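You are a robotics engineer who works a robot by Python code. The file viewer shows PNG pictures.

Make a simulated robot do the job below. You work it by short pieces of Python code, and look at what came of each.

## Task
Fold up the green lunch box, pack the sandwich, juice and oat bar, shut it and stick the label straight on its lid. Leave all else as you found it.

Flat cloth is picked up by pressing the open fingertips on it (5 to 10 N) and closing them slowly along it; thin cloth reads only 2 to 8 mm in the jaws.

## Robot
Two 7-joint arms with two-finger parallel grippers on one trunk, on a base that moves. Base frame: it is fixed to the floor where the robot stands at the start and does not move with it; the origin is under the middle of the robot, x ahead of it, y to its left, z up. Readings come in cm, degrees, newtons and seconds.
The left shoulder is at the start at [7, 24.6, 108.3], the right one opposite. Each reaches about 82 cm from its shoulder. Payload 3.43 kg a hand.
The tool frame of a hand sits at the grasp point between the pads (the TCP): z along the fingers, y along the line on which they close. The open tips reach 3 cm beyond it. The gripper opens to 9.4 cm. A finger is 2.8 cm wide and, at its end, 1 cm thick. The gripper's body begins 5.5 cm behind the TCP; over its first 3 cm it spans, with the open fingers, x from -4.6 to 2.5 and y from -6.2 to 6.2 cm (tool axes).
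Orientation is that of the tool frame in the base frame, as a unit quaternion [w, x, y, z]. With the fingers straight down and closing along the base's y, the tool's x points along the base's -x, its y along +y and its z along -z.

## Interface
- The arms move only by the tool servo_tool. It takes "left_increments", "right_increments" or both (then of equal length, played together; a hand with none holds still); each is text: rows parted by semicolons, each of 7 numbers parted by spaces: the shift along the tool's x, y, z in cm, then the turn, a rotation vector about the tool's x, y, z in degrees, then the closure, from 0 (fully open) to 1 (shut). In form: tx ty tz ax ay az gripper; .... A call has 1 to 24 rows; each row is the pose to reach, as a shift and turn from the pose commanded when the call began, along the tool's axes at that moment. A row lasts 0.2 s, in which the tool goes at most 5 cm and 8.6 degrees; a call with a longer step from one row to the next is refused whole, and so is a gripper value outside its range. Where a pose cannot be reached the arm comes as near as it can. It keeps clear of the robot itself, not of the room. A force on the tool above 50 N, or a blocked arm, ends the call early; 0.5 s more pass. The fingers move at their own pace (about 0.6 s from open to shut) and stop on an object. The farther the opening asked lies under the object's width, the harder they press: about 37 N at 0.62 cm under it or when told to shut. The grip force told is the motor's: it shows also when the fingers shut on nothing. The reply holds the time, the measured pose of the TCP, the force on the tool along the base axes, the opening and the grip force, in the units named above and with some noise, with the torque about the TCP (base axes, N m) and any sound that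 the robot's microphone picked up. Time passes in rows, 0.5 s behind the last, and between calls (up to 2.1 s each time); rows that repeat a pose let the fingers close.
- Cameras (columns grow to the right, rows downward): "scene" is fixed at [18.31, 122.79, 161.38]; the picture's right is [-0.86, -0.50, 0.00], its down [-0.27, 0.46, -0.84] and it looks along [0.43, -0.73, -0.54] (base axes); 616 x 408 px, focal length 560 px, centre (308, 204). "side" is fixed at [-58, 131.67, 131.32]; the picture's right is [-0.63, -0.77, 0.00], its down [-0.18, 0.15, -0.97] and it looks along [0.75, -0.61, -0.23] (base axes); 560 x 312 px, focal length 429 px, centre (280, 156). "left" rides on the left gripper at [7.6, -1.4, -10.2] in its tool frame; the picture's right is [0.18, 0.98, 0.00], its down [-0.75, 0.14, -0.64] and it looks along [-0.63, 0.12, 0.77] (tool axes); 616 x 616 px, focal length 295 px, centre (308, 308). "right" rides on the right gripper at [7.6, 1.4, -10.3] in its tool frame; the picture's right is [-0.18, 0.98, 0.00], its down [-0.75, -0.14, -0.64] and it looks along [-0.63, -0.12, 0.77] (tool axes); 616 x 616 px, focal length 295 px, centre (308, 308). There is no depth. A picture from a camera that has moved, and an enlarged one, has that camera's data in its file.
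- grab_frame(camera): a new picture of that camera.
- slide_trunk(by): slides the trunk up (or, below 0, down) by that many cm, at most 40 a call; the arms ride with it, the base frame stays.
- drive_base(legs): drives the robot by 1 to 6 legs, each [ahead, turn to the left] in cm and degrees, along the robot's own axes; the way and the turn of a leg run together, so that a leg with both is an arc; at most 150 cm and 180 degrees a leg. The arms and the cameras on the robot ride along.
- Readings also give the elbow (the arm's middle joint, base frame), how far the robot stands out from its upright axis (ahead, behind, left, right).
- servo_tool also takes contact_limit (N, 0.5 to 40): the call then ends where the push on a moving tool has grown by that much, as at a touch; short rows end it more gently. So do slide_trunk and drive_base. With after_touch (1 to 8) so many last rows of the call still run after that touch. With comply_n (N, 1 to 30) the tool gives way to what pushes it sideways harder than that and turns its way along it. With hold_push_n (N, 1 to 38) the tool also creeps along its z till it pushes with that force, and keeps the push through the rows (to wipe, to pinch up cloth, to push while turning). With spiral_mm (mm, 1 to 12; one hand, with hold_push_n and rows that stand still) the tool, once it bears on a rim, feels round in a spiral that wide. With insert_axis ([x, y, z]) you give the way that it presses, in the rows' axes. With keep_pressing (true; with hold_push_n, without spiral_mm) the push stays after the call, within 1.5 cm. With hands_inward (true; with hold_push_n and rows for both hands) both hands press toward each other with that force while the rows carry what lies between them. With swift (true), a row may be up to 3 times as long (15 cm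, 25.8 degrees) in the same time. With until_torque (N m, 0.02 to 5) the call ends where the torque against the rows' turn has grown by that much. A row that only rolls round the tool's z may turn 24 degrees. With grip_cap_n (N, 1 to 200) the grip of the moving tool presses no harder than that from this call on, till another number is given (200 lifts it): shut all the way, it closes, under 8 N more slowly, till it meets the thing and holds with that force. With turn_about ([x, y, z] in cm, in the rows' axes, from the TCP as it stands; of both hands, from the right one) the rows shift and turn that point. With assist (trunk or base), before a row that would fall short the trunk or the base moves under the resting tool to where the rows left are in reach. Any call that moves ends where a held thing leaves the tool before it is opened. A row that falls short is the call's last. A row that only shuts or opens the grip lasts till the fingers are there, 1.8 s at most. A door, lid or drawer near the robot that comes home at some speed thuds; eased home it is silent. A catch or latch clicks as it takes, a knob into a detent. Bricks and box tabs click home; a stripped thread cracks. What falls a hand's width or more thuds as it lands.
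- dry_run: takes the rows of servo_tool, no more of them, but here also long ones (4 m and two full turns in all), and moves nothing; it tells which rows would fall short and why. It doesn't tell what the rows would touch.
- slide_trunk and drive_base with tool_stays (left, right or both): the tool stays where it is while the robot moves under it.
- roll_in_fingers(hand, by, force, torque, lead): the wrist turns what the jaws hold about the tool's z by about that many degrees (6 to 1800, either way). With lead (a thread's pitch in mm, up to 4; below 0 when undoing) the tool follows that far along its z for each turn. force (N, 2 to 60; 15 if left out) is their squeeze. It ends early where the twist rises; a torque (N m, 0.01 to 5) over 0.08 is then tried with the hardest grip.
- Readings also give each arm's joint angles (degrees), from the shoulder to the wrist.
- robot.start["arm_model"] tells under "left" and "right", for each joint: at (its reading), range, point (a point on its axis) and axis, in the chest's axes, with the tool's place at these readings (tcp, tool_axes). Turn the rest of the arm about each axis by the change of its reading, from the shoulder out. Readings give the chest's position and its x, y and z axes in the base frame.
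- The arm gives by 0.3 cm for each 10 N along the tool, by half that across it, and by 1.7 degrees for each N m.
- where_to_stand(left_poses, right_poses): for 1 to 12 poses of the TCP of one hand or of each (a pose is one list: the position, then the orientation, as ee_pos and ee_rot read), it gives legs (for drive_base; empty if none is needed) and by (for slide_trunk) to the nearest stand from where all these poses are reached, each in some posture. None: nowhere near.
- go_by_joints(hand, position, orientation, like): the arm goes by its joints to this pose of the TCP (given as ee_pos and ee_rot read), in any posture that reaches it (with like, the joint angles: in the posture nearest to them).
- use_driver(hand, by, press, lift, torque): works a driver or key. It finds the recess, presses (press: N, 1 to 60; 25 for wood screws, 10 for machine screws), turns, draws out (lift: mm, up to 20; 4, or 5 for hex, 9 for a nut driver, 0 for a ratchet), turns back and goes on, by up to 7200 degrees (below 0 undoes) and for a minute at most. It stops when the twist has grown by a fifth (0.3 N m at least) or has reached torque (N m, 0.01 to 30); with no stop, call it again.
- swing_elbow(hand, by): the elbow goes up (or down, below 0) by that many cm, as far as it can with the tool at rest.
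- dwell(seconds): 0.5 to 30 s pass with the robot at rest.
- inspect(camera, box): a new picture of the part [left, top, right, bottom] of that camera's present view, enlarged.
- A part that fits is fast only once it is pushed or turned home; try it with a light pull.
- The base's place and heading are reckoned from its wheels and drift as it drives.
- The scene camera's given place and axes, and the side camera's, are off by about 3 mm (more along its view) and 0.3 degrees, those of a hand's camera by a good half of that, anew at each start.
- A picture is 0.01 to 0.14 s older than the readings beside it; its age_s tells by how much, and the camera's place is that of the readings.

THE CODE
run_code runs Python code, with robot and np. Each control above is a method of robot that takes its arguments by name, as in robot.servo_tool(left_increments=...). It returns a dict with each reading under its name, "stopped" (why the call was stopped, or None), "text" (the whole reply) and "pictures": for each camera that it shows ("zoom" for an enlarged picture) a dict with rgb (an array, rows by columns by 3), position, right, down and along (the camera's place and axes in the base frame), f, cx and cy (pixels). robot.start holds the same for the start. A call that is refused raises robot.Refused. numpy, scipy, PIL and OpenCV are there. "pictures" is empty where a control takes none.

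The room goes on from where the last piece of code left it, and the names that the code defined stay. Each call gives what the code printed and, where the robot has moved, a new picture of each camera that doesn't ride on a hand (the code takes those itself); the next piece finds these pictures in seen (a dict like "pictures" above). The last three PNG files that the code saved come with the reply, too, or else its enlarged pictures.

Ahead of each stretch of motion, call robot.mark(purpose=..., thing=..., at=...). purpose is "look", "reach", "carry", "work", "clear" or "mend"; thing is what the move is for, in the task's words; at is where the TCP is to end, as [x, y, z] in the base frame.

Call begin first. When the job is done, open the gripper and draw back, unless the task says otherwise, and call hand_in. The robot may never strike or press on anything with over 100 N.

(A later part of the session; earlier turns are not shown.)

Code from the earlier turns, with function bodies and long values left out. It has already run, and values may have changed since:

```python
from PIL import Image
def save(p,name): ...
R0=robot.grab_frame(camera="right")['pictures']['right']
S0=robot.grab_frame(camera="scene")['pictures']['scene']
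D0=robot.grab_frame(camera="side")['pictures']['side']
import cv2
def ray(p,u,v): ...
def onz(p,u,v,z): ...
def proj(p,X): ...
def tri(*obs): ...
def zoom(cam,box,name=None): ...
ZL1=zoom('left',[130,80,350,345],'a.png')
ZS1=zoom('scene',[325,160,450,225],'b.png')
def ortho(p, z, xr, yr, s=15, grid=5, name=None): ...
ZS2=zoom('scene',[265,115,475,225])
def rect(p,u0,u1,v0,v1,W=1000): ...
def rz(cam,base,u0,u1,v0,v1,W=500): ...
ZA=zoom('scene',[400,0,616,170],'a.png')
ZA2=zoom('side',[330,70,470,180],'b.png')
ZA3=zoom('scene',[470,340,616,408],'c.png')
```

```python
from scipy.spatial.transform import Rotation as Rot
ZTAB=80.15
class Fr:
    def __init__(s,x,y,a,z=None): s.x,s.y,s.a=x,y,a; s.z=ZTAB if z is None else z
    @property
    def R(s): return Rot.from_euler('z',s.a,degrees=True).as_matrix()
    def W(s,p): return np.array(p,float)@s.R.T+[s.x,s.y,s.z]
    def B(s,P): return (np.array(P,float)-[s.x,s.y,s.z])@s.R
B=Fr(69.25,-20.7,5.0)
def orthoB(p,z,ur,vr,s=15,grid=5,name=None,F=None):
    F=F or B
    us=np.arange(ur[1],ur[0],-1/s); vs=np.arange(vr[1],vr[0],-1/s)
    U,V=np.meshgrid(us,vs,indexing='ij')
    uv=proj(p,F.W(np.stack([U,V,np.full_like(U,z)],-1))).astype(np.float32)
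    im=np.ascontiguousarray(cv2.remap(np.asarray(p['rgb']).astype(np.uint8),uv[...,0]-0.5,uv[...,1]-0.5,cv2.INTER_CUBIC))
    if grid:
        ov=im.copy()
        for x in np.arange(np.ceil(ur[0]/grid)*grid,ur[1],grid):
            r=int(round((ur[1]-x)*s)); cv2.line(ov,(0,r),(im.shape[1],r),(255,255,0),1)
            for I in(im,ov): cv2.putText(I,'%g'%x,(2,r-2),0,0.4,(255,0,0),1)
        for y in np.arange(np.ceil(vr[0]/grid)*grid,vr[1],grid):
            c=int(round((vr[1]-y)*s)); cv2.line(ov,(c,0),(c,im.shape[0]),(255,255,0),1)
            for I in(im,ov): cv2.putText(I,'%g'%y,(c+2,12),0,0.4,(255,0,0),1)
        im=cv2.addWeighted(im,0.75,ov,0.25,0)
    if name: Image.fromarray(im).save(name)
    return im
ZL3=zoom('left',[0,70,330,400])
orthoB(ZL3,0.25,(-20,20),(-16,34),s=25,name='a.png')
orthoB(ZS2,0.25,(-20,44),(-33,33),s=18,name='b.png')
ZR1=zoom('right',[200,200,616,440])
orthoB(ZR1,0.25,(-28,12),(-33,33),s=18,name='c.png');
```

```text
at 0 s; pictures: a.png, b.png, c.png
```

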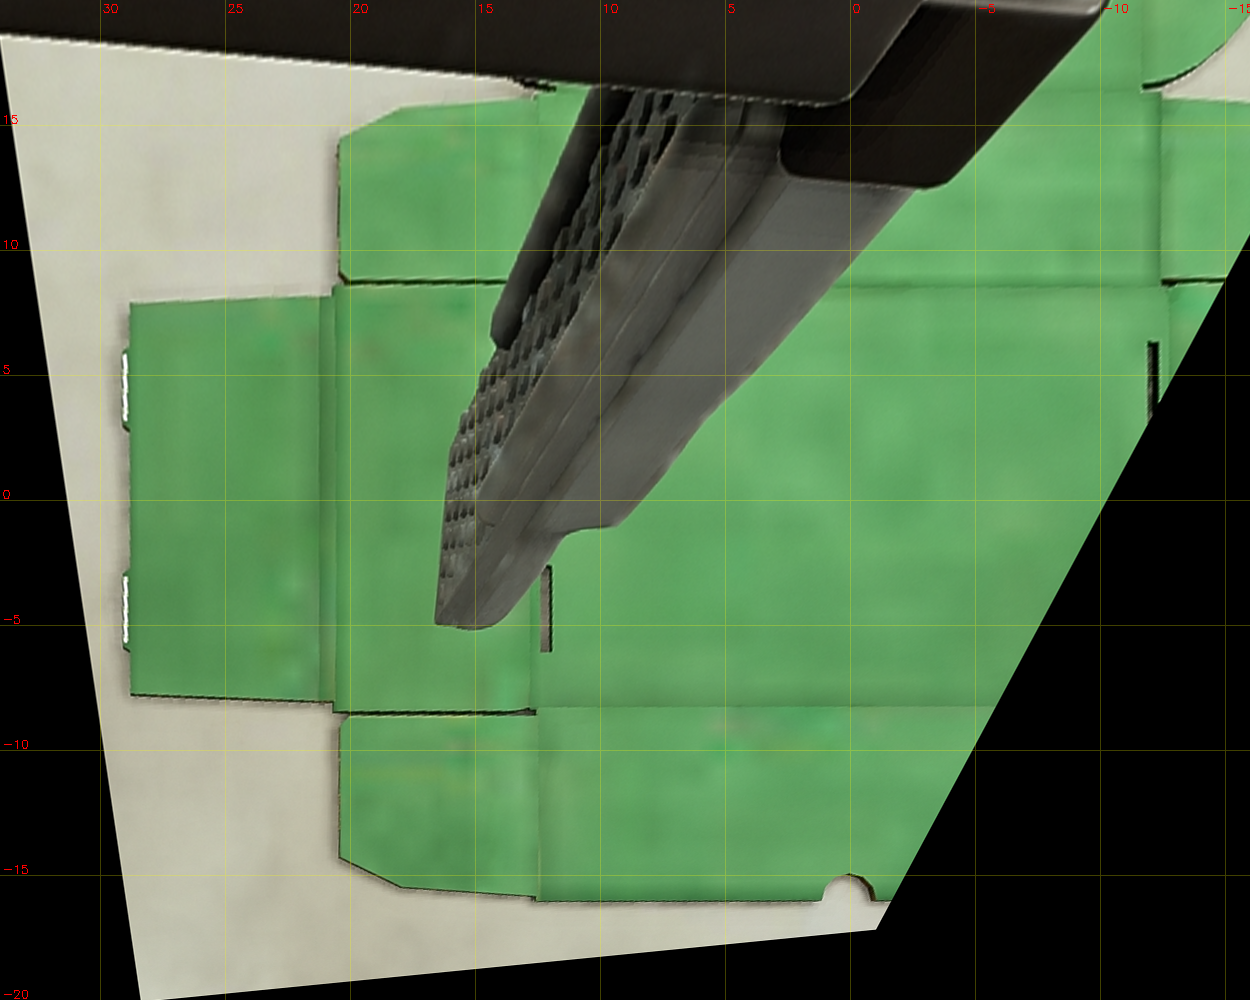

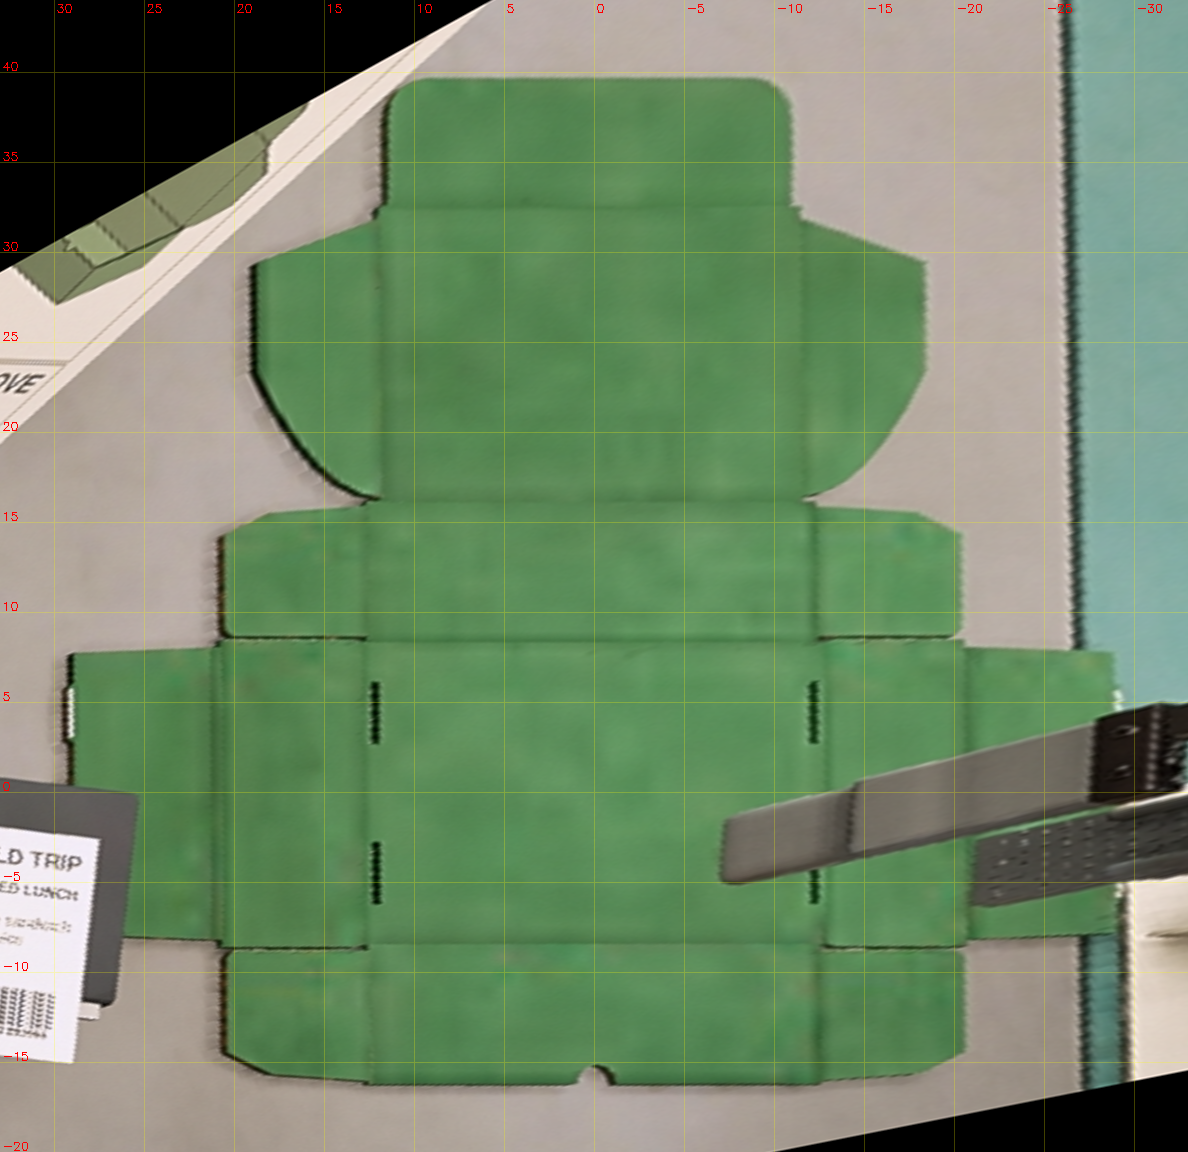

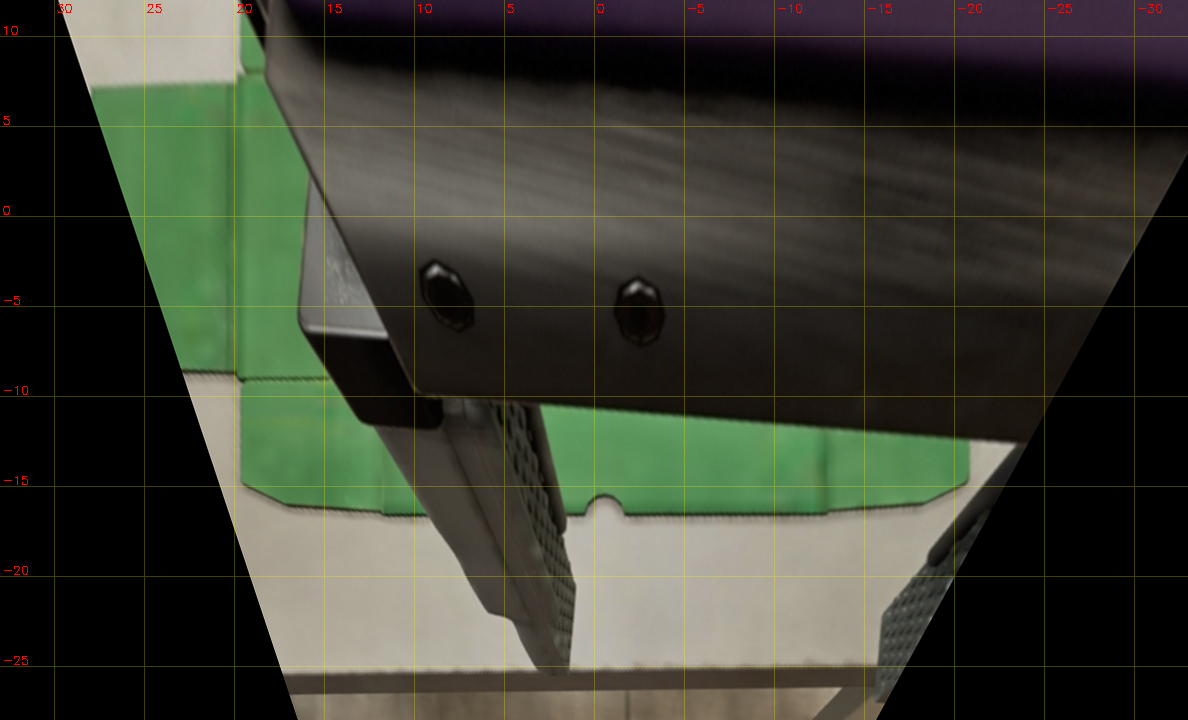

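```python
from scipy.spatial.transform import Slerp
ST={'r':robot.start}
CMD={}; GR={'left':0.0,'right':0.0}
def q2R(q): return Rot.from_quat([q[1],q[2],q[3],q[0]])
def R2q(R): q=R.as_quat(); return [q[3],q[0],q[1],q[2]]
def meas(h,r=None):
    r=r or ST['r']; return np.array(r[h+'_ee_pos'],float),q2R(r[h+'_ee_rot'])
def sync(*hs):
    for h in hs or ('left','right'): CMD[h]=meas(h)
sync()
def axes(z,y):
    z=np.array(z,float); z/=np.linalg.norm(z); y=np.array(y,float); y=y-z*(y@z); y/=np.linalg.norm(y)
    return Rot.from_matrix(np.stack([np.cross(y,z),y,z],1))
def Rz(a): return Rot.from_euler('z',a,degrees=True)
def Rv(ax,a): ax=np.array(ax,float); return Rot.from_rotvec(ax/np.linalg.norm(ax)*np.radians(a))
DOWN=axes([0,0,-1],[0,1,0])
def BP(p,R,F=None):
    F=F or B; return F.W(p),Rz(F.a)*R
def at(pt,R,off): # TCP such that tool point off lies at pt
    return np.array(pt,float)-R.apply(off)
def seglen(a,b,v,w): return max(np.linalg.norm(b[0]-a[0])/v,np.degrees((a[1].inv()*b[1]).magnitude())/w)
def sample(h,wps,n,v,w,ease,rnd):
    pts=[(CMD[h][0],CMD[h][1],GR[h])]
    for k in wps: pts.append((np.array(k[0],float),k[1],k[2] if len(k)>2 and k[2] is not None else pts[-1][2]))
    s=np.concatenate([[0],np.cumsum([max(seglen(a,b,v,w),1e-3,abs(a[2]-b[2])*1.0) for a,b in zip(pts,pts[1:])])])
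    if n is None: return s[-1]
    t=np.arange(1,n+1)/n
    if ease and n>3: t=0.6*t+0.4*(0.5-0.5*np.cos(np.pi*t))
    t=np.clip(t*s[-1],0,s[-1])
    P=np.array([p[0] for p in pts]); G=[p[2] for p in pts]; sl=Slerp(s,Rot.concatenate([p[1] for p in pts]))
    out=[]
    for x in t:
        d=min(rnd,x,s[-1]-x); xs=np.clip(np.linspace(x-d,x+d,7),0,s[-1])
        out.append((np.array([np.interp(xs,s,P[:,i]).mean() for i in range(3)]),sl(xs).mean(),float(np.interp(x,s,G))))
    return out
def rowtxt(h,rows):
    p0,R0_=CMD[h]
    return '; '.join(' '.join('%.3f'%x for x in [*R0_.inv().apply(p-p0),*np.degrees((R0_.inv()*R).as_rotvec()),min(1,max(0,g))]) for p,R,g in rows)
def show(r=None,hs=('left','right')):
    r=r or ST['r']
    for h in hs:
        p,R=meas(h,r); Rb=(Rz(-B.a)*R).as_matrix()
        print(h[0].upper(),'box',B.B(p),'z',Rb[:,2],'y',Rb[:,1],'F',np.array(r[h+'_force'])@B.R,'open',r[h+'_opening'],'gf',r[h+'_finger_force'],'err',(p-CMD[h][0])@B.R,'q',np.round(r[h+'_joint angles']))
    if r.get('stopped'): print('STOPPED',r['stopped'])
    for l in r['text'].split('\n'):
        if any(k in l.lower() for k in('sound','click','thud','short','hear','mean')): print('  >>',l)
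def play(rows,dry=False,quiet=False,**kw):
    n=len(next(iter(rows.values())))
    if dry:
        idx=np.unique(np.round(np.linspace(0,n-1,min(n,24))).astype(int))
        r=robot.dry_run(**{h+'_increments':rowtxt(h,[rr[i] for i in idx]) for h,rr in rows.items()}); print('DRY',n,r['text'][:900]); return r
    k=int(np.ceil(n/24)); m=int(np.ceil(n/k))
    for i in range(0,n,m):
        r=robot.servo_tool(**{h+'_increments':rowtxt(h,rr[i:i+m]) for h,rr in rows.items()},**kw); ST['r']=r
        for h,rr in rows.items():
            p,R,g=rr[i:i+m][-1]; GR[h]=g
            if r['stopped'] or kw.get('hold_push_n') or kw.get('comply_n'): CMD[h]=meas(h)
            else: CMD[h]=(p,R)
        if r['stopped']: break
    if not quiet: show(r,list(rows))
    return r
def go(left=None,right=None,v=3.6,w=6.5,ease=True,rnd=1.0,hold=0,n=None,**kw):
    hs={h:x for h,x in(('left',left),('right',right)) if x}
    n=n or int(np.ceil(max(sample(h,x,None,v,w,ease,rnd) for h,x in hs.items())))
    rows={h:sample(h,x,n,v,w,ease,rnd) for h,x in hs.items()}
    for h in rows: rows[h]+= [rows[h][-1]]*hold
    return play(rows,**kw)
def pic(cam,name=None):
    p=robot.grab_frame(camera=cam)['pictures'][cam]
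    if name: save(p,name)
    return p
# hold-down orientation for the left hand: leaning 45 deg back and to the left, both tips level
def lean(az,tilt,yaw0=None):
    # fingers point toward azimuth az, tilted from the vertical; closing axis level
    return Rz(az)*Rv([0,1,0],-tilt)*DOWN
RH=lean(-45,40)
print(RH.as_matrix())
go(left=[([38,12,102],RH,0.0)],right=[([44,-8,101],Rz(40)*DOWN,0)],dry=True)
```

```text
[[-0.54  0.71  0.45]
 [ 0.54  0.71 -0.45]
 [-0.64  0.   -0.77]]
DRY 10 left hand would fall short: row 10 (row 10: joint 1, 4 at its end (1 is at the shoulder); short by 0.9 cm and 3.0 degrees; the last pose is in reach with the trunk moved by -5.0 cm; with assist the robot looks for a place from which the rows are in reach)
at 0 s; pictures: scene, side
```

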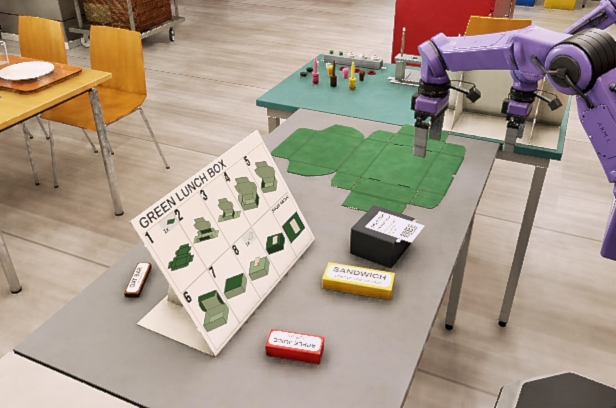

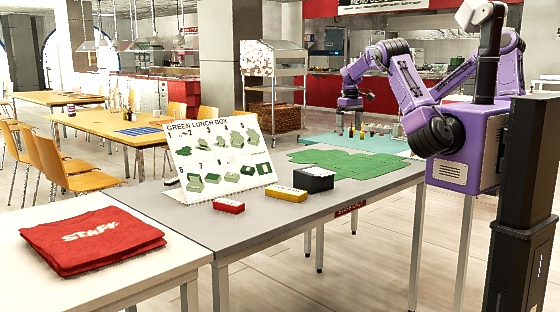

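```python
from scipy.optimize import least_squares
AM=robot.start['arm_model']
def rod(a,t):
    K=np.array([[0,-a[2],a[1]],[a[2],0,-a[0]],[-a[1],a[0],0]]); return np.eye(3)+np.sin(t)*K+(1-np.cos(t))*K@K
for h in AM:
    m=AM[h]; m['A']=np.array(m['axis']); m['A']/=np.linalg.norm(m['A'],axis=1)[:,None]; m['P']=np.array(m['point']); m['lim']=np.array(m['range']); m['T']=Rot.from_matrix(np.array(m['tool_axes']).T).as_matrix()
def fk(h,q):
    m=AM[h]; R=np.eye(3); t=np.zeros(3); pts=[]; ax=[]
    for i in range(7):
        pts.append(R@m['P'][i]+t); ax.append(R@m['A'][i])
        Ri=rod(m['A'][i],np.radians(q[i]-m['at'][i])); t=R@(m['P'][i]-Ri@m['P'][i])+t; R=R@Ri
    return R@np.array(m['tcp'])+t,R@m['T'],np.array(pts),np.array(ax)
def ik(h,p,R,q0,it=80):
    m=AM[h]; q=np.array(q0,float); lim=m['lim']; mid=lim.mean(1); hw=(lim[:,1]-lim[:,0])/2; Rm=R.as_matrix()
    for k in range(it):
        P,Rq,pts,ax=fk(h,q)
        e=np.r_[p-P,20*Rot.from_matrix(Rm@Rq.T).as_rotvec()]
        J=np.vstack([np.cross(ax,P-pts).T,20*ax.T])
        Ji=J.T@np.linalg.inv(J@J.T+1.0*np.eye(6))
        x=(q-mid)/hw; g=-0.15*x**5*(k<it-15)
        dq=Ji@e+(np.eye(7)-np.linalg.pinv(J)@J)@g
        dq*=min(1,0.3/max(1e-9,np.abs(dq).max())); q=np.clip(q+np.degrees(dq),lim[:,0],lim[:,1])
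    P,Rq,pts,ax=fk(h,q)
    return q,np.linalg.norm(p-P),np.degrees(Rot.from_matrix(Rm@Rq.T).magnitude()),pts
def test(h,poses,stand,zc=108.3,q0=None):
    # poses in box frame; stand=(u,v,heading rel. box)
    q=q0 if q0 is not None else ST['r'][h+'_joint angles']; C_=Rz(stand[2]); o=np.array([stand[0],stand[1],zc-ZTAB])
    for p,R,*_ in poses:
        q,e,a,pts=ik(h,C_.inv().apply(np.array(p,float)-o),C_.inv()*R,q)
        lim=AM[h]['lim']; mg=np.minimum(q-lim[:,0],lim[:,1]-q)
        print(h[0],np.round(p,1),'err %.1f %.1f'%(e,a),'q',np.round(q),'margin %.0f j%d'%(mg.min(),mg.argmin()+1),'elbow',np.round(C_.apply(pts[3])+o),'wrist',np.round(C_.apply(pts[5])+o))
    return q
for zc in (108.3,115):
  for stand in [(-38,6,0),(-40,5,0)]:
    print(stand,zc)
    test('left',[([-1,5,2.5],lean(-45,40)),([-1,5,2.5],lean(-60,40)),([-11.4,5,3],Rz(-90)*DOWN),([0,24,3],DOWN)],stand,zc)
    test('right',[([26.5,-12.2,3],Rz(72)*DOWN),([16,-12.2,22],Rz(90)*DOWN),([-5,-12.2,19],Rz(90)*DOWN),([0,-5,3],DOWN),([0,-24,3],DOWN)],stand,zc)
```

```text
(-38, 6, 0) 108.3
l [-1.   5.   2.5] err 0.0 0.0 q [128.   8.  40. 135.  12.  42. -69.] margin 9 j4 elbow [-7. 33. 44.] wrist [-10.  14.  17.]
l [-1.   5.   2.5] err 0.0 0.0 q [125.  17.  39. 133.  11.  29. -82.] margin 11 j4 elbow [-7. 37. 43.] wrist [-7. 16. 17.]
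l [-11.4   5.    3. ] err 0.0 0.0 q [133.  -1.  55. 128. -53. -47.  26.] margin 16 j4 elbow [-9. 28. 47.] wrist [-11.   5.  22.]
l [ 0 24  3] err 0.0 0.0 q [139.  31.  26. 129. -56. -50.  79.] margin 15 j4 elbow [-12.  44.  46.] wrist [-0. 24. 22.]
r [ 26.5 -12.2   3. ] err 0.0 0.0 q [105.  14.  44.  55. -28. -79. -24.] margin 37 j2 elbow [ -3. -24.  33.] wrist [ 27. -12.  22.]
r [ 16.  -12.2  22. ] err 0.0 0.0 q [ 130.   34.   55.   88.  -26. -100.  -17.] margin 40 j1 elbow [-11. -33.  43.] wrist [ 16. -12.  41.]
r [ -5.  -12.2  19. ] err 0.0 0.0 q [ 129.   63.   72.  137.  -31. -108.   16.] margin 7 j4 elbow [-18. -43.  37.] wrist [ -5. -12.  38.]
r [ 0 -5  3] err 0.0 0.0 q [117.  35.  52. 125. -63. -72. 100.] margin 19 j4 elbow [ -8. -33.  38.] wrist [-0. -5. 22.]
r [  0 -24   3] err 0.0 0.0 q [117.  80.  50. 130. -68. -92.  76.] margin 14 j4 elbow [-23. -47.  30.] wrist [ -0. -24.  22.]
(-40, 5, 0) 108.3
l [-1.   5.   2.5] err 0.0 0.0 q [131.   8.  36. 133.   9.  37. -63.] margin 11 j4 elbow [-10.  32.  45.] wrist [-10.  14.  17.]
l [-1.   5.   2.5] err 0.0 0.0 q [127.  17.  35. 131.   7.  24. -76.] margin 13 j4 elbow [-9. 36. 43.] wrist [-7. 16. 17.]
l [-11.4   5.    3. ] err 0.0 0.0 q [133.   1.  52. 127. -52. -47.  21.] margin 17 j4 elbow [-11.  28.  47.] wrist [-11.   5.  22.]
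l [ 0 24  3] err 0.0 0.0 q [139.  29.  24. 126. -52. -49.  72.] margin 18 j4 elbow [-14.  43.  46.] wrist [-0. 24. 22.]
r [ 26.5 -12.2   3. ] err 0.0 0.0 q [100.   9.  46.  43. -26. -84. -25.] margin 32 j2 elbow [ -4. -22.  31.] wrist [ 27. -12.  22.]
r [ 16.  -12.2  22. ] err 0.0 0.0 q [ 129.   29.   54.   82.  -24. -100.  -20.] margin 41 j1 elbow [-11. -32.  43.] wrist [ 16. -12.  41.]
r [ -5.  -12.2  19. ] err 0.0 0.0 q [ 129.   58.   70.  133.  -33. -105.   14.] margin 11 j4 elbow [-19. -43.  38.] wrist [ -5. -12.  38.]
r [ 0 -5  3] err 0.0 0.0 q [118.  31.  52. 120. -60. -70.  97.] margin 24 j4 elbow [ -9. -33.  39.] wrist [-0. -5. 22.]
r [  0 -24   3] err 0.0 0.0 q [118.  73.  48. 126. -66. -88.  76.] margin 18 j4 elbow [-23. -47.  31.] wrist [ -0. -24.  22.]
(-38, 6, 0) 115
l [-1.   5.   2.5] err 0.0 0.0 q [112.   9.  37. 129.   1.  50. -73.] margin 15 j4 elbow [-3. 33. 44.] wrist [-10.  14.  17.]
l [-1.   5.   2.5] err 0.0 0.0 q [111.  15.  37. 127.  -2.  34. -81.] margin 17 j4 elbow [-4. 37. 43.] wrist [-7. 16. 17.]
l [-11.4   5.    3. ] err 0.0 0.0 q [128. -12.  47. 124. -64. -35.  29.] margin 11 j2 elbow [-8. 22. 51.] wrist [-11.   5.  22.]
l [ 0 24  3] err 0.0 0.0 q [132.  17.  19. 125. -63. -31.  77.] margin 19 j4 elbow [-8. 38. 51.] wrist [-0. 24. 22.]
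r [ 26.5 -12.2   3. ] err 0.0 0.0 q [ 96.  12.  44.  49. -32. -74. -27.] margin 35 j2 elbow [ -2. -23.  36.] wrist [ 27. -12.  22.]
r [ 16.  -12.2  22. ] err 0.0 0.0 q [126.  34.  52.  92. -34. -90. -20.] margin 44 j1 elbow [ -9. -33.  48.] wrist [ 16. -12.  41.]
r [ -5.  -12.2  19. ] err 0.0 0.0 q [125.  62.  62. 141. -48. -97.  13.] margin 3 j4 elbow [-17. -43.  43.] wrist [ -5. -12.  38.]
r [ 0 -5  3] err 0.0 0.0 q [109.  31.  47. 121. -74. -63. 101.] margin 23 j4 elbow [ -6. -32.  42.] wrist [-0. -5. 22.]
r [  0 -24   3] err 0.0 0.0 q [115.  73.  39. 126. -79. -75.  73.] margin 18 j4 elbow [-21. -46.  37.] wrist [ -0. -24.  22.]
(-40, 5, 0) 115
l [-1.   5.   2.5] err 0.0 0.0 q [115.   8.  35. 127.  -1.  45. -68.] margin 17 j4 elbow [-6. 32. 45.] wrist [-10.  14.  17.]
l [-1.   5.   2.5] err 0.0 0.0 q [113.  16.  34. 125.  -4.  30. -77.] margin 19 j4 elbow [-6. 36. 44.] wrist [-7. 16. 17.]
l [-11.4   5.    3. ] err 0.0 0.0 q [127.  -9.  44. 123. -63. -36.  25.] margin 14 j2 elbow [-9. 23. 50.] wrist [-11.   5.  22.]
l [ 0 24  3] err 0.0 0.0 q [131.  18.  18. 122. -58. -33.  71.] margin 22 j4 elbow [-10.  38.  51.] wrist [-0. 24. 22.]
r [ 26.5 -12.2   3. ] err 0.0 0.0 q [ 91.   7.  47.  35. -29. -80. -29.] margin 30 j2 elbow [ -4. -21.  33.] wrist [ 27. -12.  22.]
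r [ 16.  -12.2  22. ] err 0.0 0.0 q [124.  30.  52.  85. -32. -90. -22.] margin 46 j1 elbow [-10. -32.  48.] wrist [ 16. -12.  41.]
r [ -5.  -12.2  19. ] err 0.0 0.0 q [125.  58.  61. 136. -48. -94.  11.] margin 8 j4 elbow [-18. -43.  44.] wrist [ -5. -12.  38.]
r [ 0 -5  3] err 0.0 0.0 q [110.  27.  47. 116. -70. -61.  97.] margin 28 j4 elbow [ -7. -31.  42.] wrist [-0. -5. 22.]
r [  0 -24   3] err 0.0 0.0 q [116.  66.  38. 122. -76. -71.  73.] margin 22 j4 elbow [-20. -45.  39.] wrist [ -0. -24.  22.]
at 0 s; pictures: none, as the robot has not moved
```

```python
robot.mark(purpose="reach",thing="green lunch box",at=[50,-5,102])
go(left=[([43,11,96],lean(-45,30),0.0)],right=[([51,-6,102],Rz(45)*DOWN,0)],dry=True)
r=go(left=[([43,11,96],lean(-45,30),0.0)],right=[([51,-6,102],Rz(45)*DOWN,0)])
print(r['text'])
ZA=zoom('scene',[400,0,616,170],'a.png')
R1=pic('right','b.png')
```

```text
DRY 9 every row is in reach
L box [-23.39  33.57  15.78] z [ 0.32 -0.39 -0.86] y [ 0.77  0.64 -0.  ] F [-0.46  0.44 -1.1 ] open 9.41 gf 0.0 err [-0.01 -0.3  -0.07] q [165.  21.  21. 134. -29. -18.   1.]
R box [-17.04  16.1   21.94] z [-0.   -0.01 -1.  ] y [-0.64  0.77 -0.  ] F [ 0.18 -0.22  0.3 ] open 9.4 gf 0.2 err [-0.14 -0.14  0.09] q [145.   6.  37.  87.  -3. -82.  18.]
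time: 2.5
left_ee_pos: [43.02, 10.7, 95.93]
left_ee_rot: [0.241, 0.369, 0.892, -0.1]
left_force: [-0.5, 0.4, -1.1]
left_moment: [0.02, 0.0, 0.0]
left_opening: 9.41
left_finger_force: 0.0
left_joint angles: [165.4, 21.0, 21.3, 133.5, -28.8, -17.7, 1.1]
left_elbow: [16.55, 33.82, 134.08]
right_ee_pos: [50.87, -6.15, 102.09]
right_ee_rot: [-0.002, -0.381, 0.924, -0.002]
right_force: [0.2, -0.2, 0.3]
right_moment: [0.0, -0.01, 0.04]
right_opening: 9.4
right_finger_force: 0.2
right_joint angles: [145.4, 5.5, 37.4, 87.2, -2.7, -81.5, 18.4]
right_elbow: [25.53, -25.58, 131.16]
left joints allow a turn about the tool's z of: [220.0, -220.0]
right joints allow a turn about the tool's z of: [120.0, -260.0]
trunk travel left (down, up): [-66.3, 17.7]
robot x, y, heading: [-0.11, -0.11, 0.1]
stands out: [56.7, 27.2, 40.9, 32.6]
chest position: [0.04, -0.02, 108.28]
chest axes: [[1.0, 0.0, -0.0001], [0.0, 1.0, 0.0003], [0.0001, -0.0003, 1.0]]
at 2 s; pictures: scene, side, a.png, b.png
```

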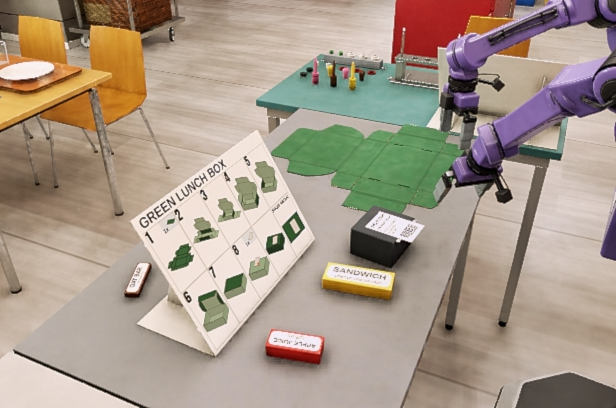

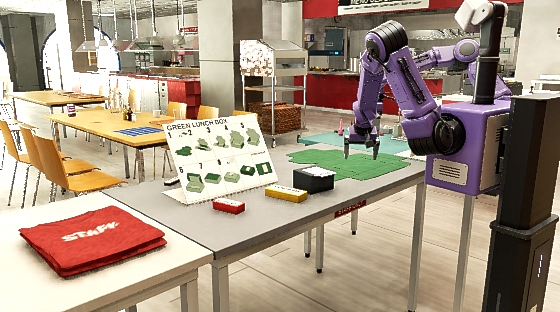

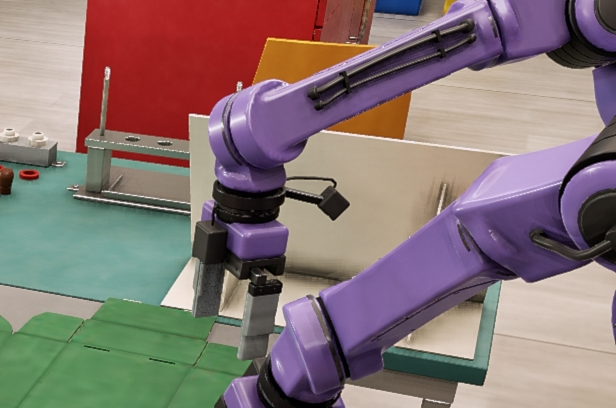

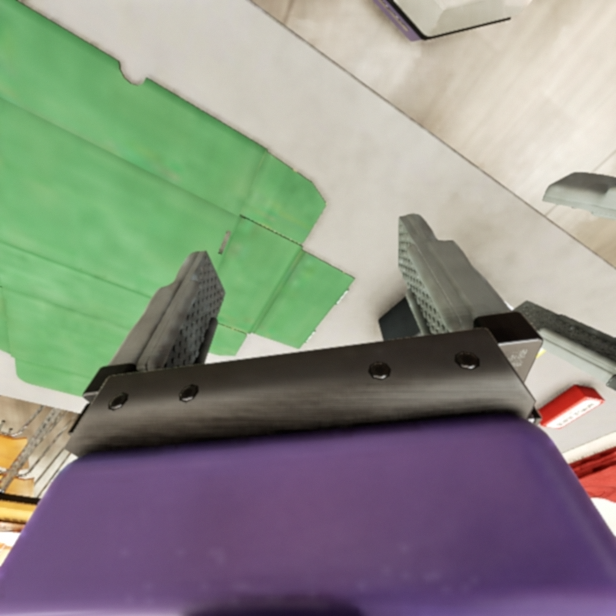

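```python
for z in (78,79):
    print(z,'foot corners',onz(ZA,163,303,z),onz(ZA,473,358,z),'wall foot',onz(ZA,192,258,z),onz(ZA,484,303,z))
P=onz(ZA,192,258,78.5); o,d=ray(ZA,189,114); t=((P[:2]-o[:2])@d[:2])/(d[:2]@d[:2]); print('top',o+t*d)
orthoB(R1,0.25,(-28,20),(-20,34),s=20,name='a.png');
print(tri((R1,353,277),(ZL1,489,291)),tri((R1,299,348),(ZL1,461,529),(ZS1,81,267)),tri((R1,325,203),(ZL1,316,124),(ZS1,524,284)))
```

```text
78 foot corners [ 73.76 -55.95  78.  ] [ 31.   -60.23  78.  ] wall foot [ 75.72 -74.45  78.  ] [ 32.83 -79.84  78.  ]
79 foot corners [ 73.09 -53.81  79.  ] [ 30.84 -58.03  79.  ] wall foot [ 75.03 -72.08  79.  ] [ 32.66 -77.41  79.  ]
top [ 78.45 -72.31 101.08]
(array([59.7 ,  7.5 , 78.24]), [0.05302598035061666, 0.053025980350621754]) (array([74.63,  8.51, 79.96]), [0.30285111065535536, 0.27665203189792476, 0.11076803176541983]) (array([53.18, -1.96, 79.99]), [0.2679831744657162, 0.34992562015009243, 0.14549222238549453])
at 2 s; pictures: a.png
```

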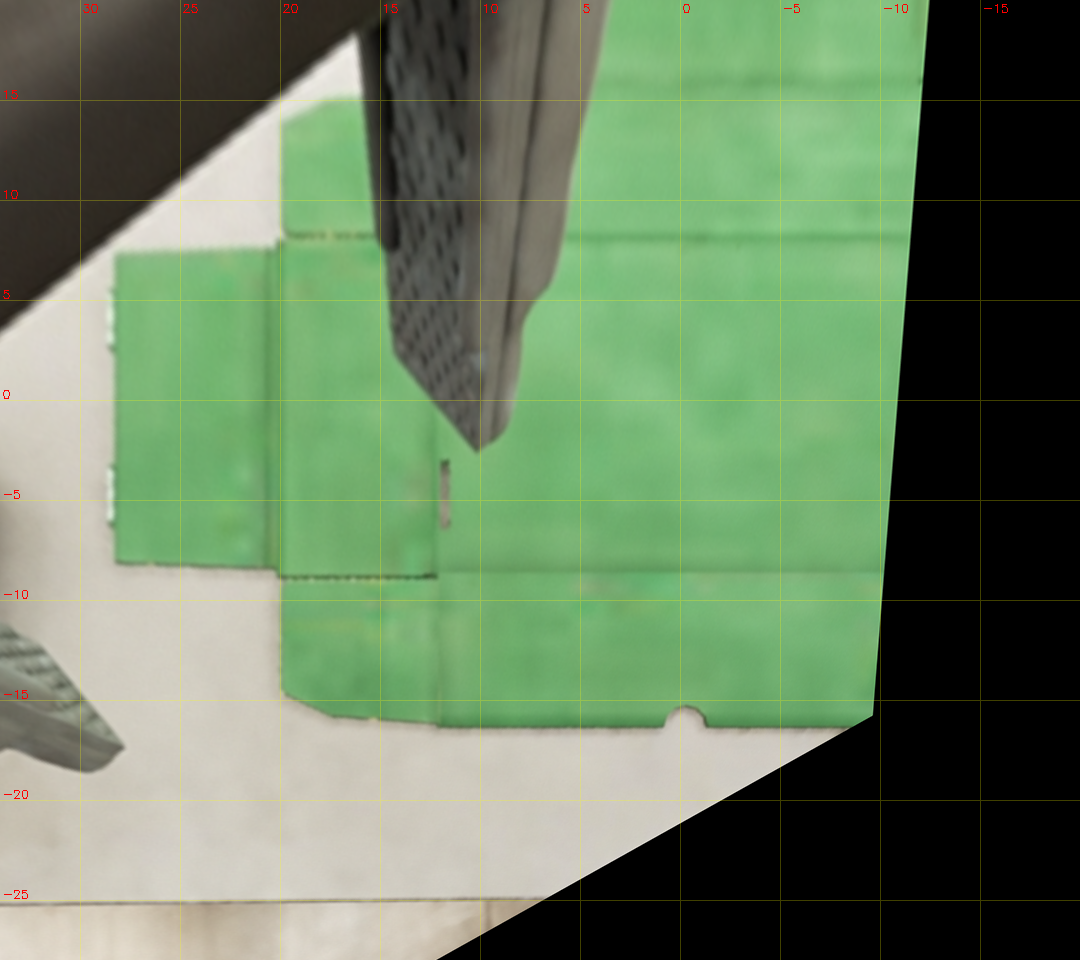

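```python
robot.mark(purpose="reach",thing="green lunch box",at=[80,-20.6,102])
r=robot.drive_base(legs=[[0,-45],[18.9,0],[17.2,50]]); ST['r']=r; sync(); print(r['text'])
R2=pic('right'); L2=pic('left')
orthoB(R2,0.15,(-20,42),(-32,32),s=16,name='a.png');orthoB(L2,0.15,(-20,42),(-32,32),s=16,name='b.png');
```

```text
time: 14.7
left_ee_pos: [70.99, -3.85, 95.96]
left_ee_rot: [0.245, 0.329, 0.908, -0.09]
left_force: [0.0, 0.9, -0.1]
left_moment: [-0.01, 0.01, 0.02]
left_opening: 9.41
left_finger_force: 0.3
left_joint angles: [165.3, 21.0, 21.2, 133.5, -28.8, -17.6, 1.1]
left_elbow: [42.66, 16.98, 134.12]
right_ee_pos: [80.21, -19.85, 102.1]
right_ee_rot: [-0.002, -0.422, 0.907, -0.001]
right_force: [-1.0, 0.4, 0.4]
right_moment: [-0.02, -0.03, 0.0]
right_opening: 9.4
right_finger_force: 0.1
right_joint angles: [144.7, 6.2, 38.3, 87.3, -3.9, -81.8, 19.4]
right_elbow: [56.86, -41.77, 130.76]
trunk travel left (down, up): [-66.4, 17.6]
robot x, y, heading: [29.0, -18.5, 5.2]
stands out: [56.7, 27.2, 41.0, 32.9]
chest position: [29.17, -18.38, 108.38]
chest axes: [[0.9962, 0.0869, -0.0004], [-0.0869, 0.9962, -0.0005], [0.0003, 0.0005, 1.0]]
at 15 s; pictures: scene, side, a.png, b.png
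```

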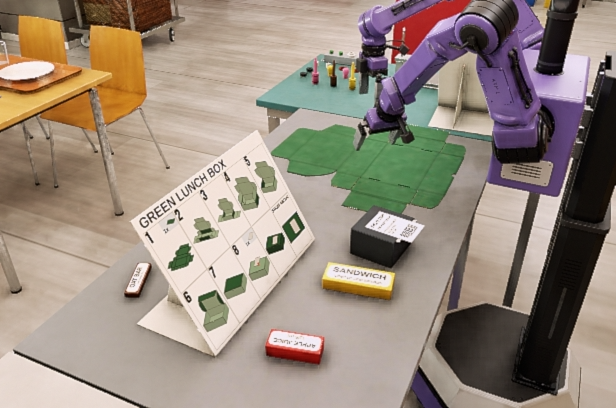

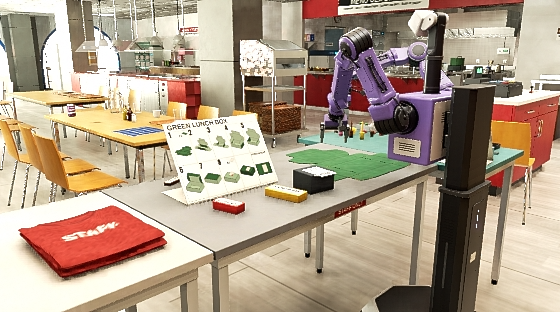

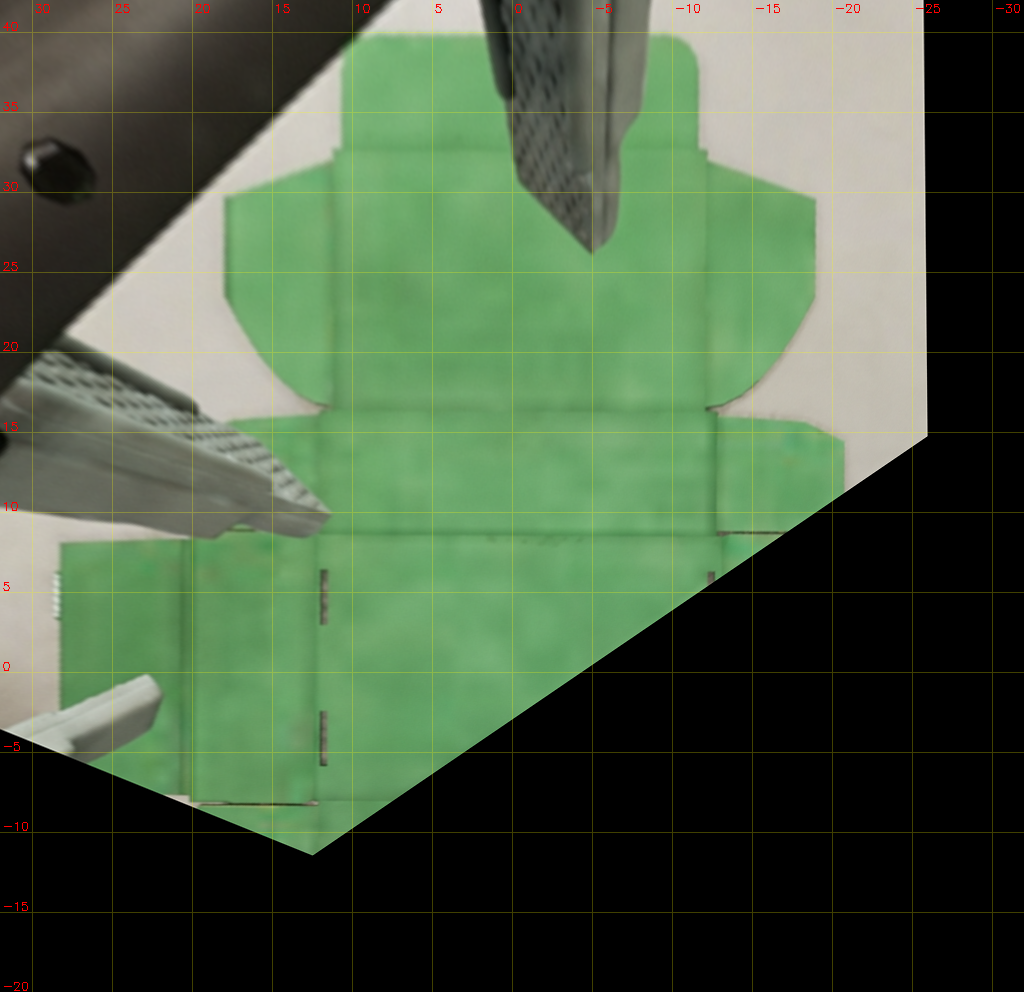

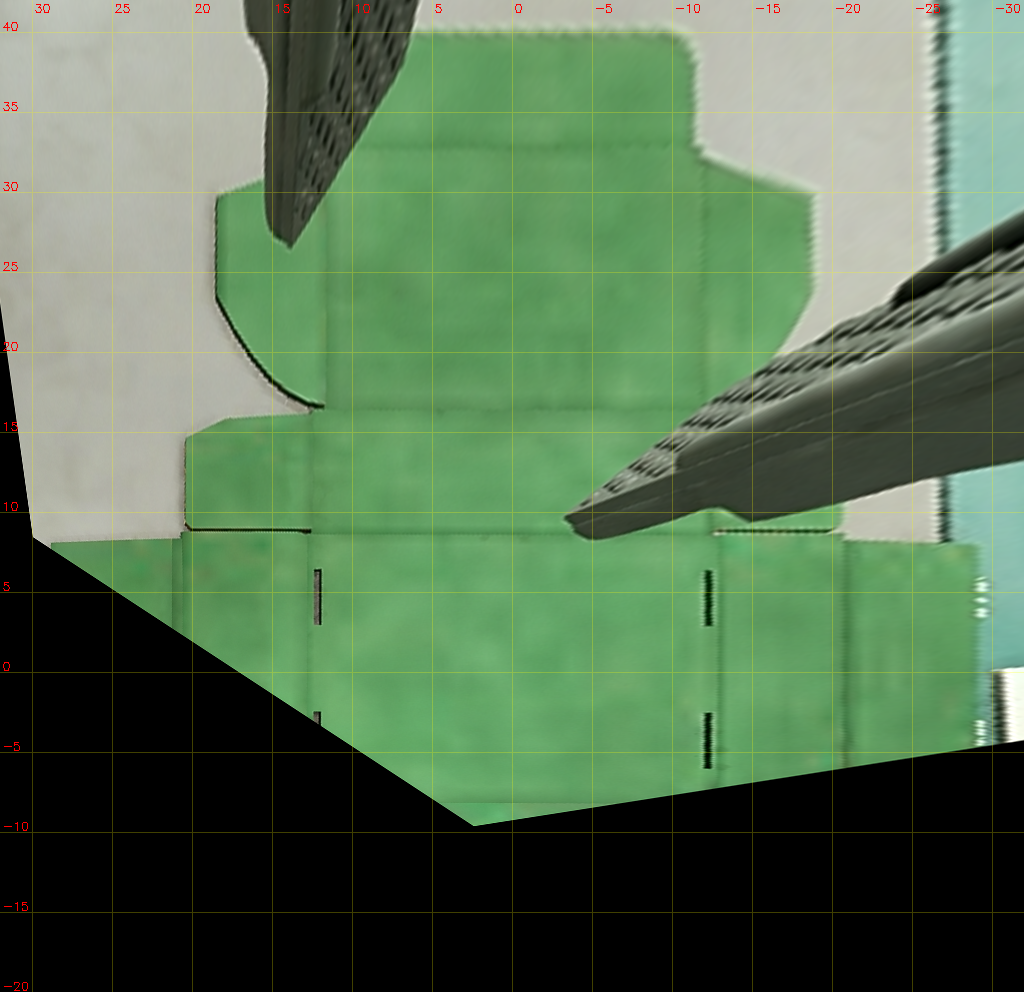

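```python
OFF=np.array([0.25,-0.2,0])@B.R.T
ZTAB=80.0
B=Fr(69.25+OFF[0],-20.7+OFF[1],5.0)
def fix(p):
    p=dict(p); p['position']=np.array(p['position'])+OFF; return p
def zs(box,name=None,cam='scene'): return fix(zoom(cam,box,name))
RH=lean(-25,40)
nW=np.array([0.947,-0.32,0]); eW=np.array([31.03,-13.8,0])
RW=Rz(71.3)*DOWN*Rv([1,0,0],-2.5)
print(RW.apply([0,-4.7,3]),RW.apply([0,4.7,3]))
TIPF=np.array([0,-4.7,3])
pW=at(eW+0.9*nW+[0,0,1.5],RW,TIPF); print(pW)
go(left=[BP([-2.5,4,9],RH),BP([-2.5,4,4.6],RH)],right=[BP(pW+[0,0,5],RW),BP(pW,RW)],dry=True)
go(right=[BP(pW+[0,0,5],RW),BP(pW-[0,0,1.6],RW)],dry=True)
```

```text
[ 4.32 -1.46 -3.2 ] [-4.57  1.55 -2.79]
[ 27.56 -12.62   4.7 ]
DRY 9 every row is in reach
DRY 9 every row is in reach
at 15 s; pictures: scene, side
```

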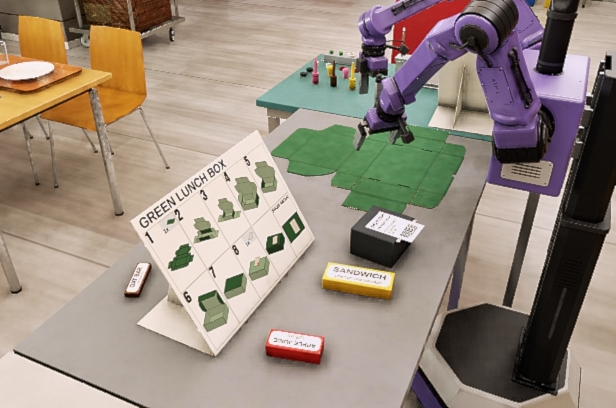

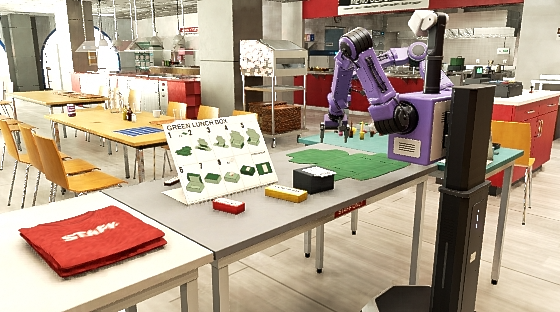

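```python
robot.mark(purpose="reach",thing="green lunch box",at=list(B.W(pW)))
r=go(left=[BP([-2.5,4,9],RH),BP([-2.5,4,4.4],RH)],right=[BP(pW+[0,0,5],RW),BP(pW,RW)])
R3=pic('right','a.png'); orthoB(R3,0.15,(20,38),(-22,-6),s=50,grid=1,name='b.png');
```

```text
L box [-2.42  4.06  4.31] z [ 0.58 -0.27 -0.77] y [0.43 0.9  0.  ] F [-0.45  0.54 -0.4 ] open 9.41 gf 0.0 err [ 0.08  0.06 -0.09] q [ 127.    5.   49.  133. -119.  -60.  141.]
R box [ 27.58 -12.65   4.88] z [-0.04  0.02 -1.  ] y [-0.95  0.32  0.04] F [-0.12 -0.19  0.6 ] open 9.4 gf 0.0 err [ 0.02 -0.03  0.18] q [ 98.   4.  37.  30. -10. -92. -30.]
at 18 s; pictures: scene, side, a.png, b.png
```

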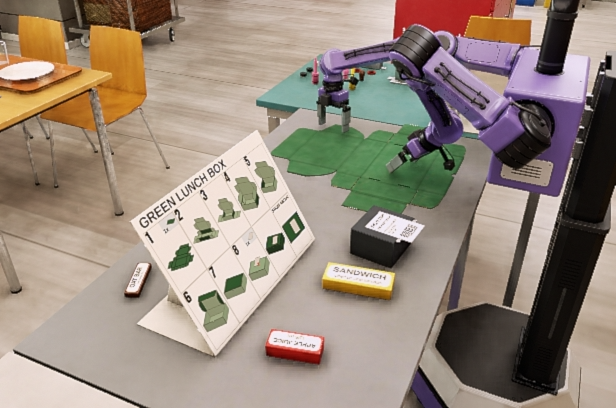

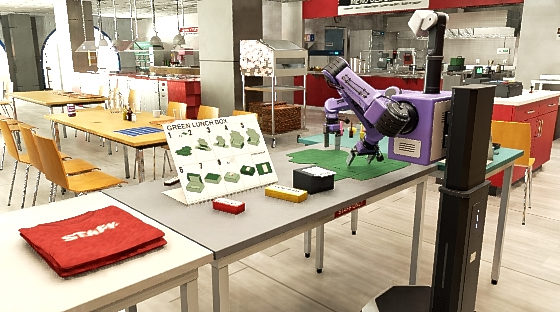

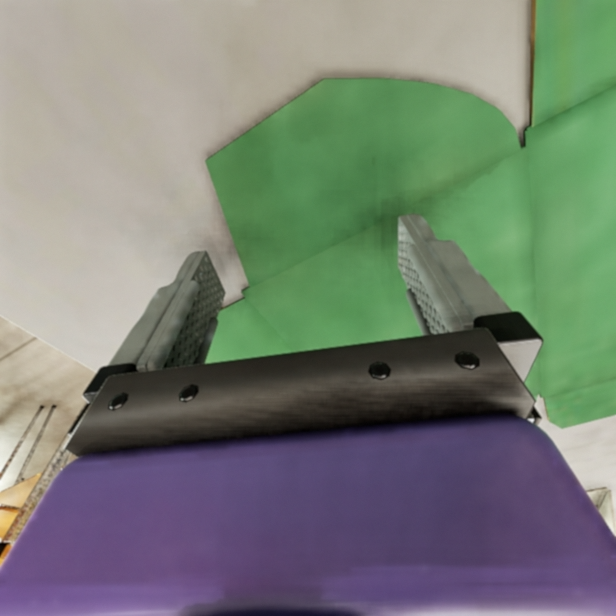

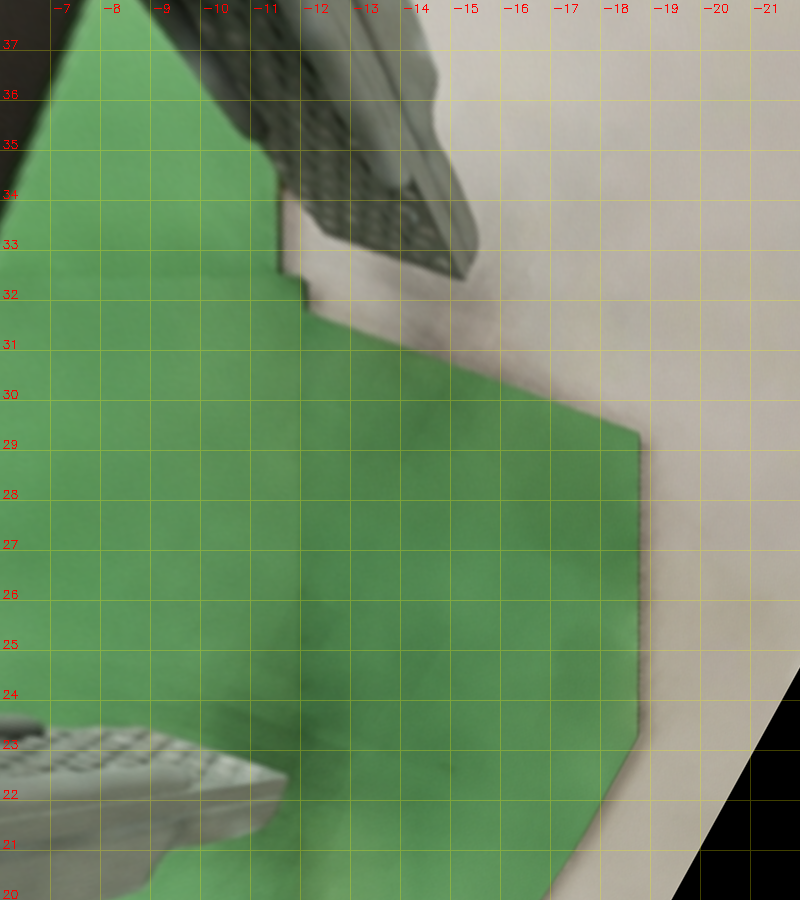

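```python
def rel(h,d,R=None,g=None):
    p,R0_=CMD[h]; return (p+np.array(d,float)@B.R.T,R if R is not None else R0_,g)
robot.mark(purpose="work",thing="green lunch box",at=list(B.W([-2.5,4,3.1])))
r=go(left=[rel('left',[0,0,-1.8])],n=6,ease=False,contact_limit=5)
r=go(left=[rel('left',[0,0,-0.25])],n=1,hold=2)
robot.mark(purpose="reach",thing="green lunch box",at=list(B.W(pW-[0,0,1.5])))
r=go(right=[rel('right',[-0.1,-0.3,-2.2])],n=10,ease=False,contact_limit=2.5)
print(r['text'])
```

```text
L box [-2.49  4.    3.49] z [ 0.58 -0.27 -0.77] y [0.43 0.9  0.  ] F [-0.67 -0.74  0.8 ] open 9.41 gf 0.1 err [0. 0. 0.] q [ 125.    4.   48.  133. -121.  -61.  142.]
STOPPED stopped in row 5 (left hand): the force on the tool changed by as much as was asked; the commanded pose now lies on the row's line, as far along as the tool got
L box [-2.51  4.    3.48] z [ 0.58 -0.27 -0.76] y [0.42 0.91 0.  ] F [1.48 1.98 5.8 ] open 9.4 gf 0.0 err [-0.02  0.    0.24] q [ 125.    4.   48.  133. -121.  -62.  143.]
  >> left_mean force: [0.95, 1.65, 5.1]
  >> right_mean force: [0.25, 0.11, -0.29]
R box [ 27.48 -12.93   3.25] z [-0.04  0.02 -1.  ] y [-0.95  0.32  0.04] F [0.39 0.97 0.1 ] open 9.4 gf 0.0 err [0. 0. 0.] q [ 97.   4.  37.  30. -11. -90. -32.]
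STOPPED stopped in row 9 (right hand): the force on the tool changed by as much as was asked; the commanded pose now lies on the row's line, as far along as the tool got
time: 22.7
left_ee_pos: [66.59, -17.04, 83.55]
left_ee_rot: [0.338, 0.164, 0.925, -0.059]
left_force: [-1.1, -0.7, 0.6]
left_moment: [-0.04, 0.0, -0.02]
left_opening: 9.41
left_finger_force: 0.0
left_joint angles: [125.1, 4.2, 48.2, 132.9, -121.2, -61.5, 142.7]
left_elbow: [58.58, 9.06, 123.53]
right_ee_pos: [98.02, -31.36, 83.25]
right_ee_rot: [-0.012, -0.618, 0.786, 0.017]
right_force: [0.3, 1.0, 0.1]
right_moment: [-0.02, 0.0, 0.0]
right_opening: 9.4
right_finger_force: 0.0
right_joint angles: [97.0, 4.4, 36.7, 29.5, -10.9, -89.9, -31.5]
right_elbow: [67.36, -40.44, 109.49]
right joints allow a turn about the tool's z of: [210.0, -150.0]
trunk travel left (down, up): [-66.4, 17.6]
robot x, y, heading: [28.99, -18.5, 5.2]
stands out: [74.3, 27.2, 32.5, 32.4]
chest position: [29.13, -18.43, 108.36]
chest axes: [[0.9962, 0.0869, 0.0], [-0.0869, 0.9962, 0.0], [0.0, 0.0, 1.0]]
stopped in row 9 (right hand): the force on the tool changed by as much as was asked; the commanded pose now lies on the row's line, as far along as the tool got
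at 23 s; pictures: scene, side
```

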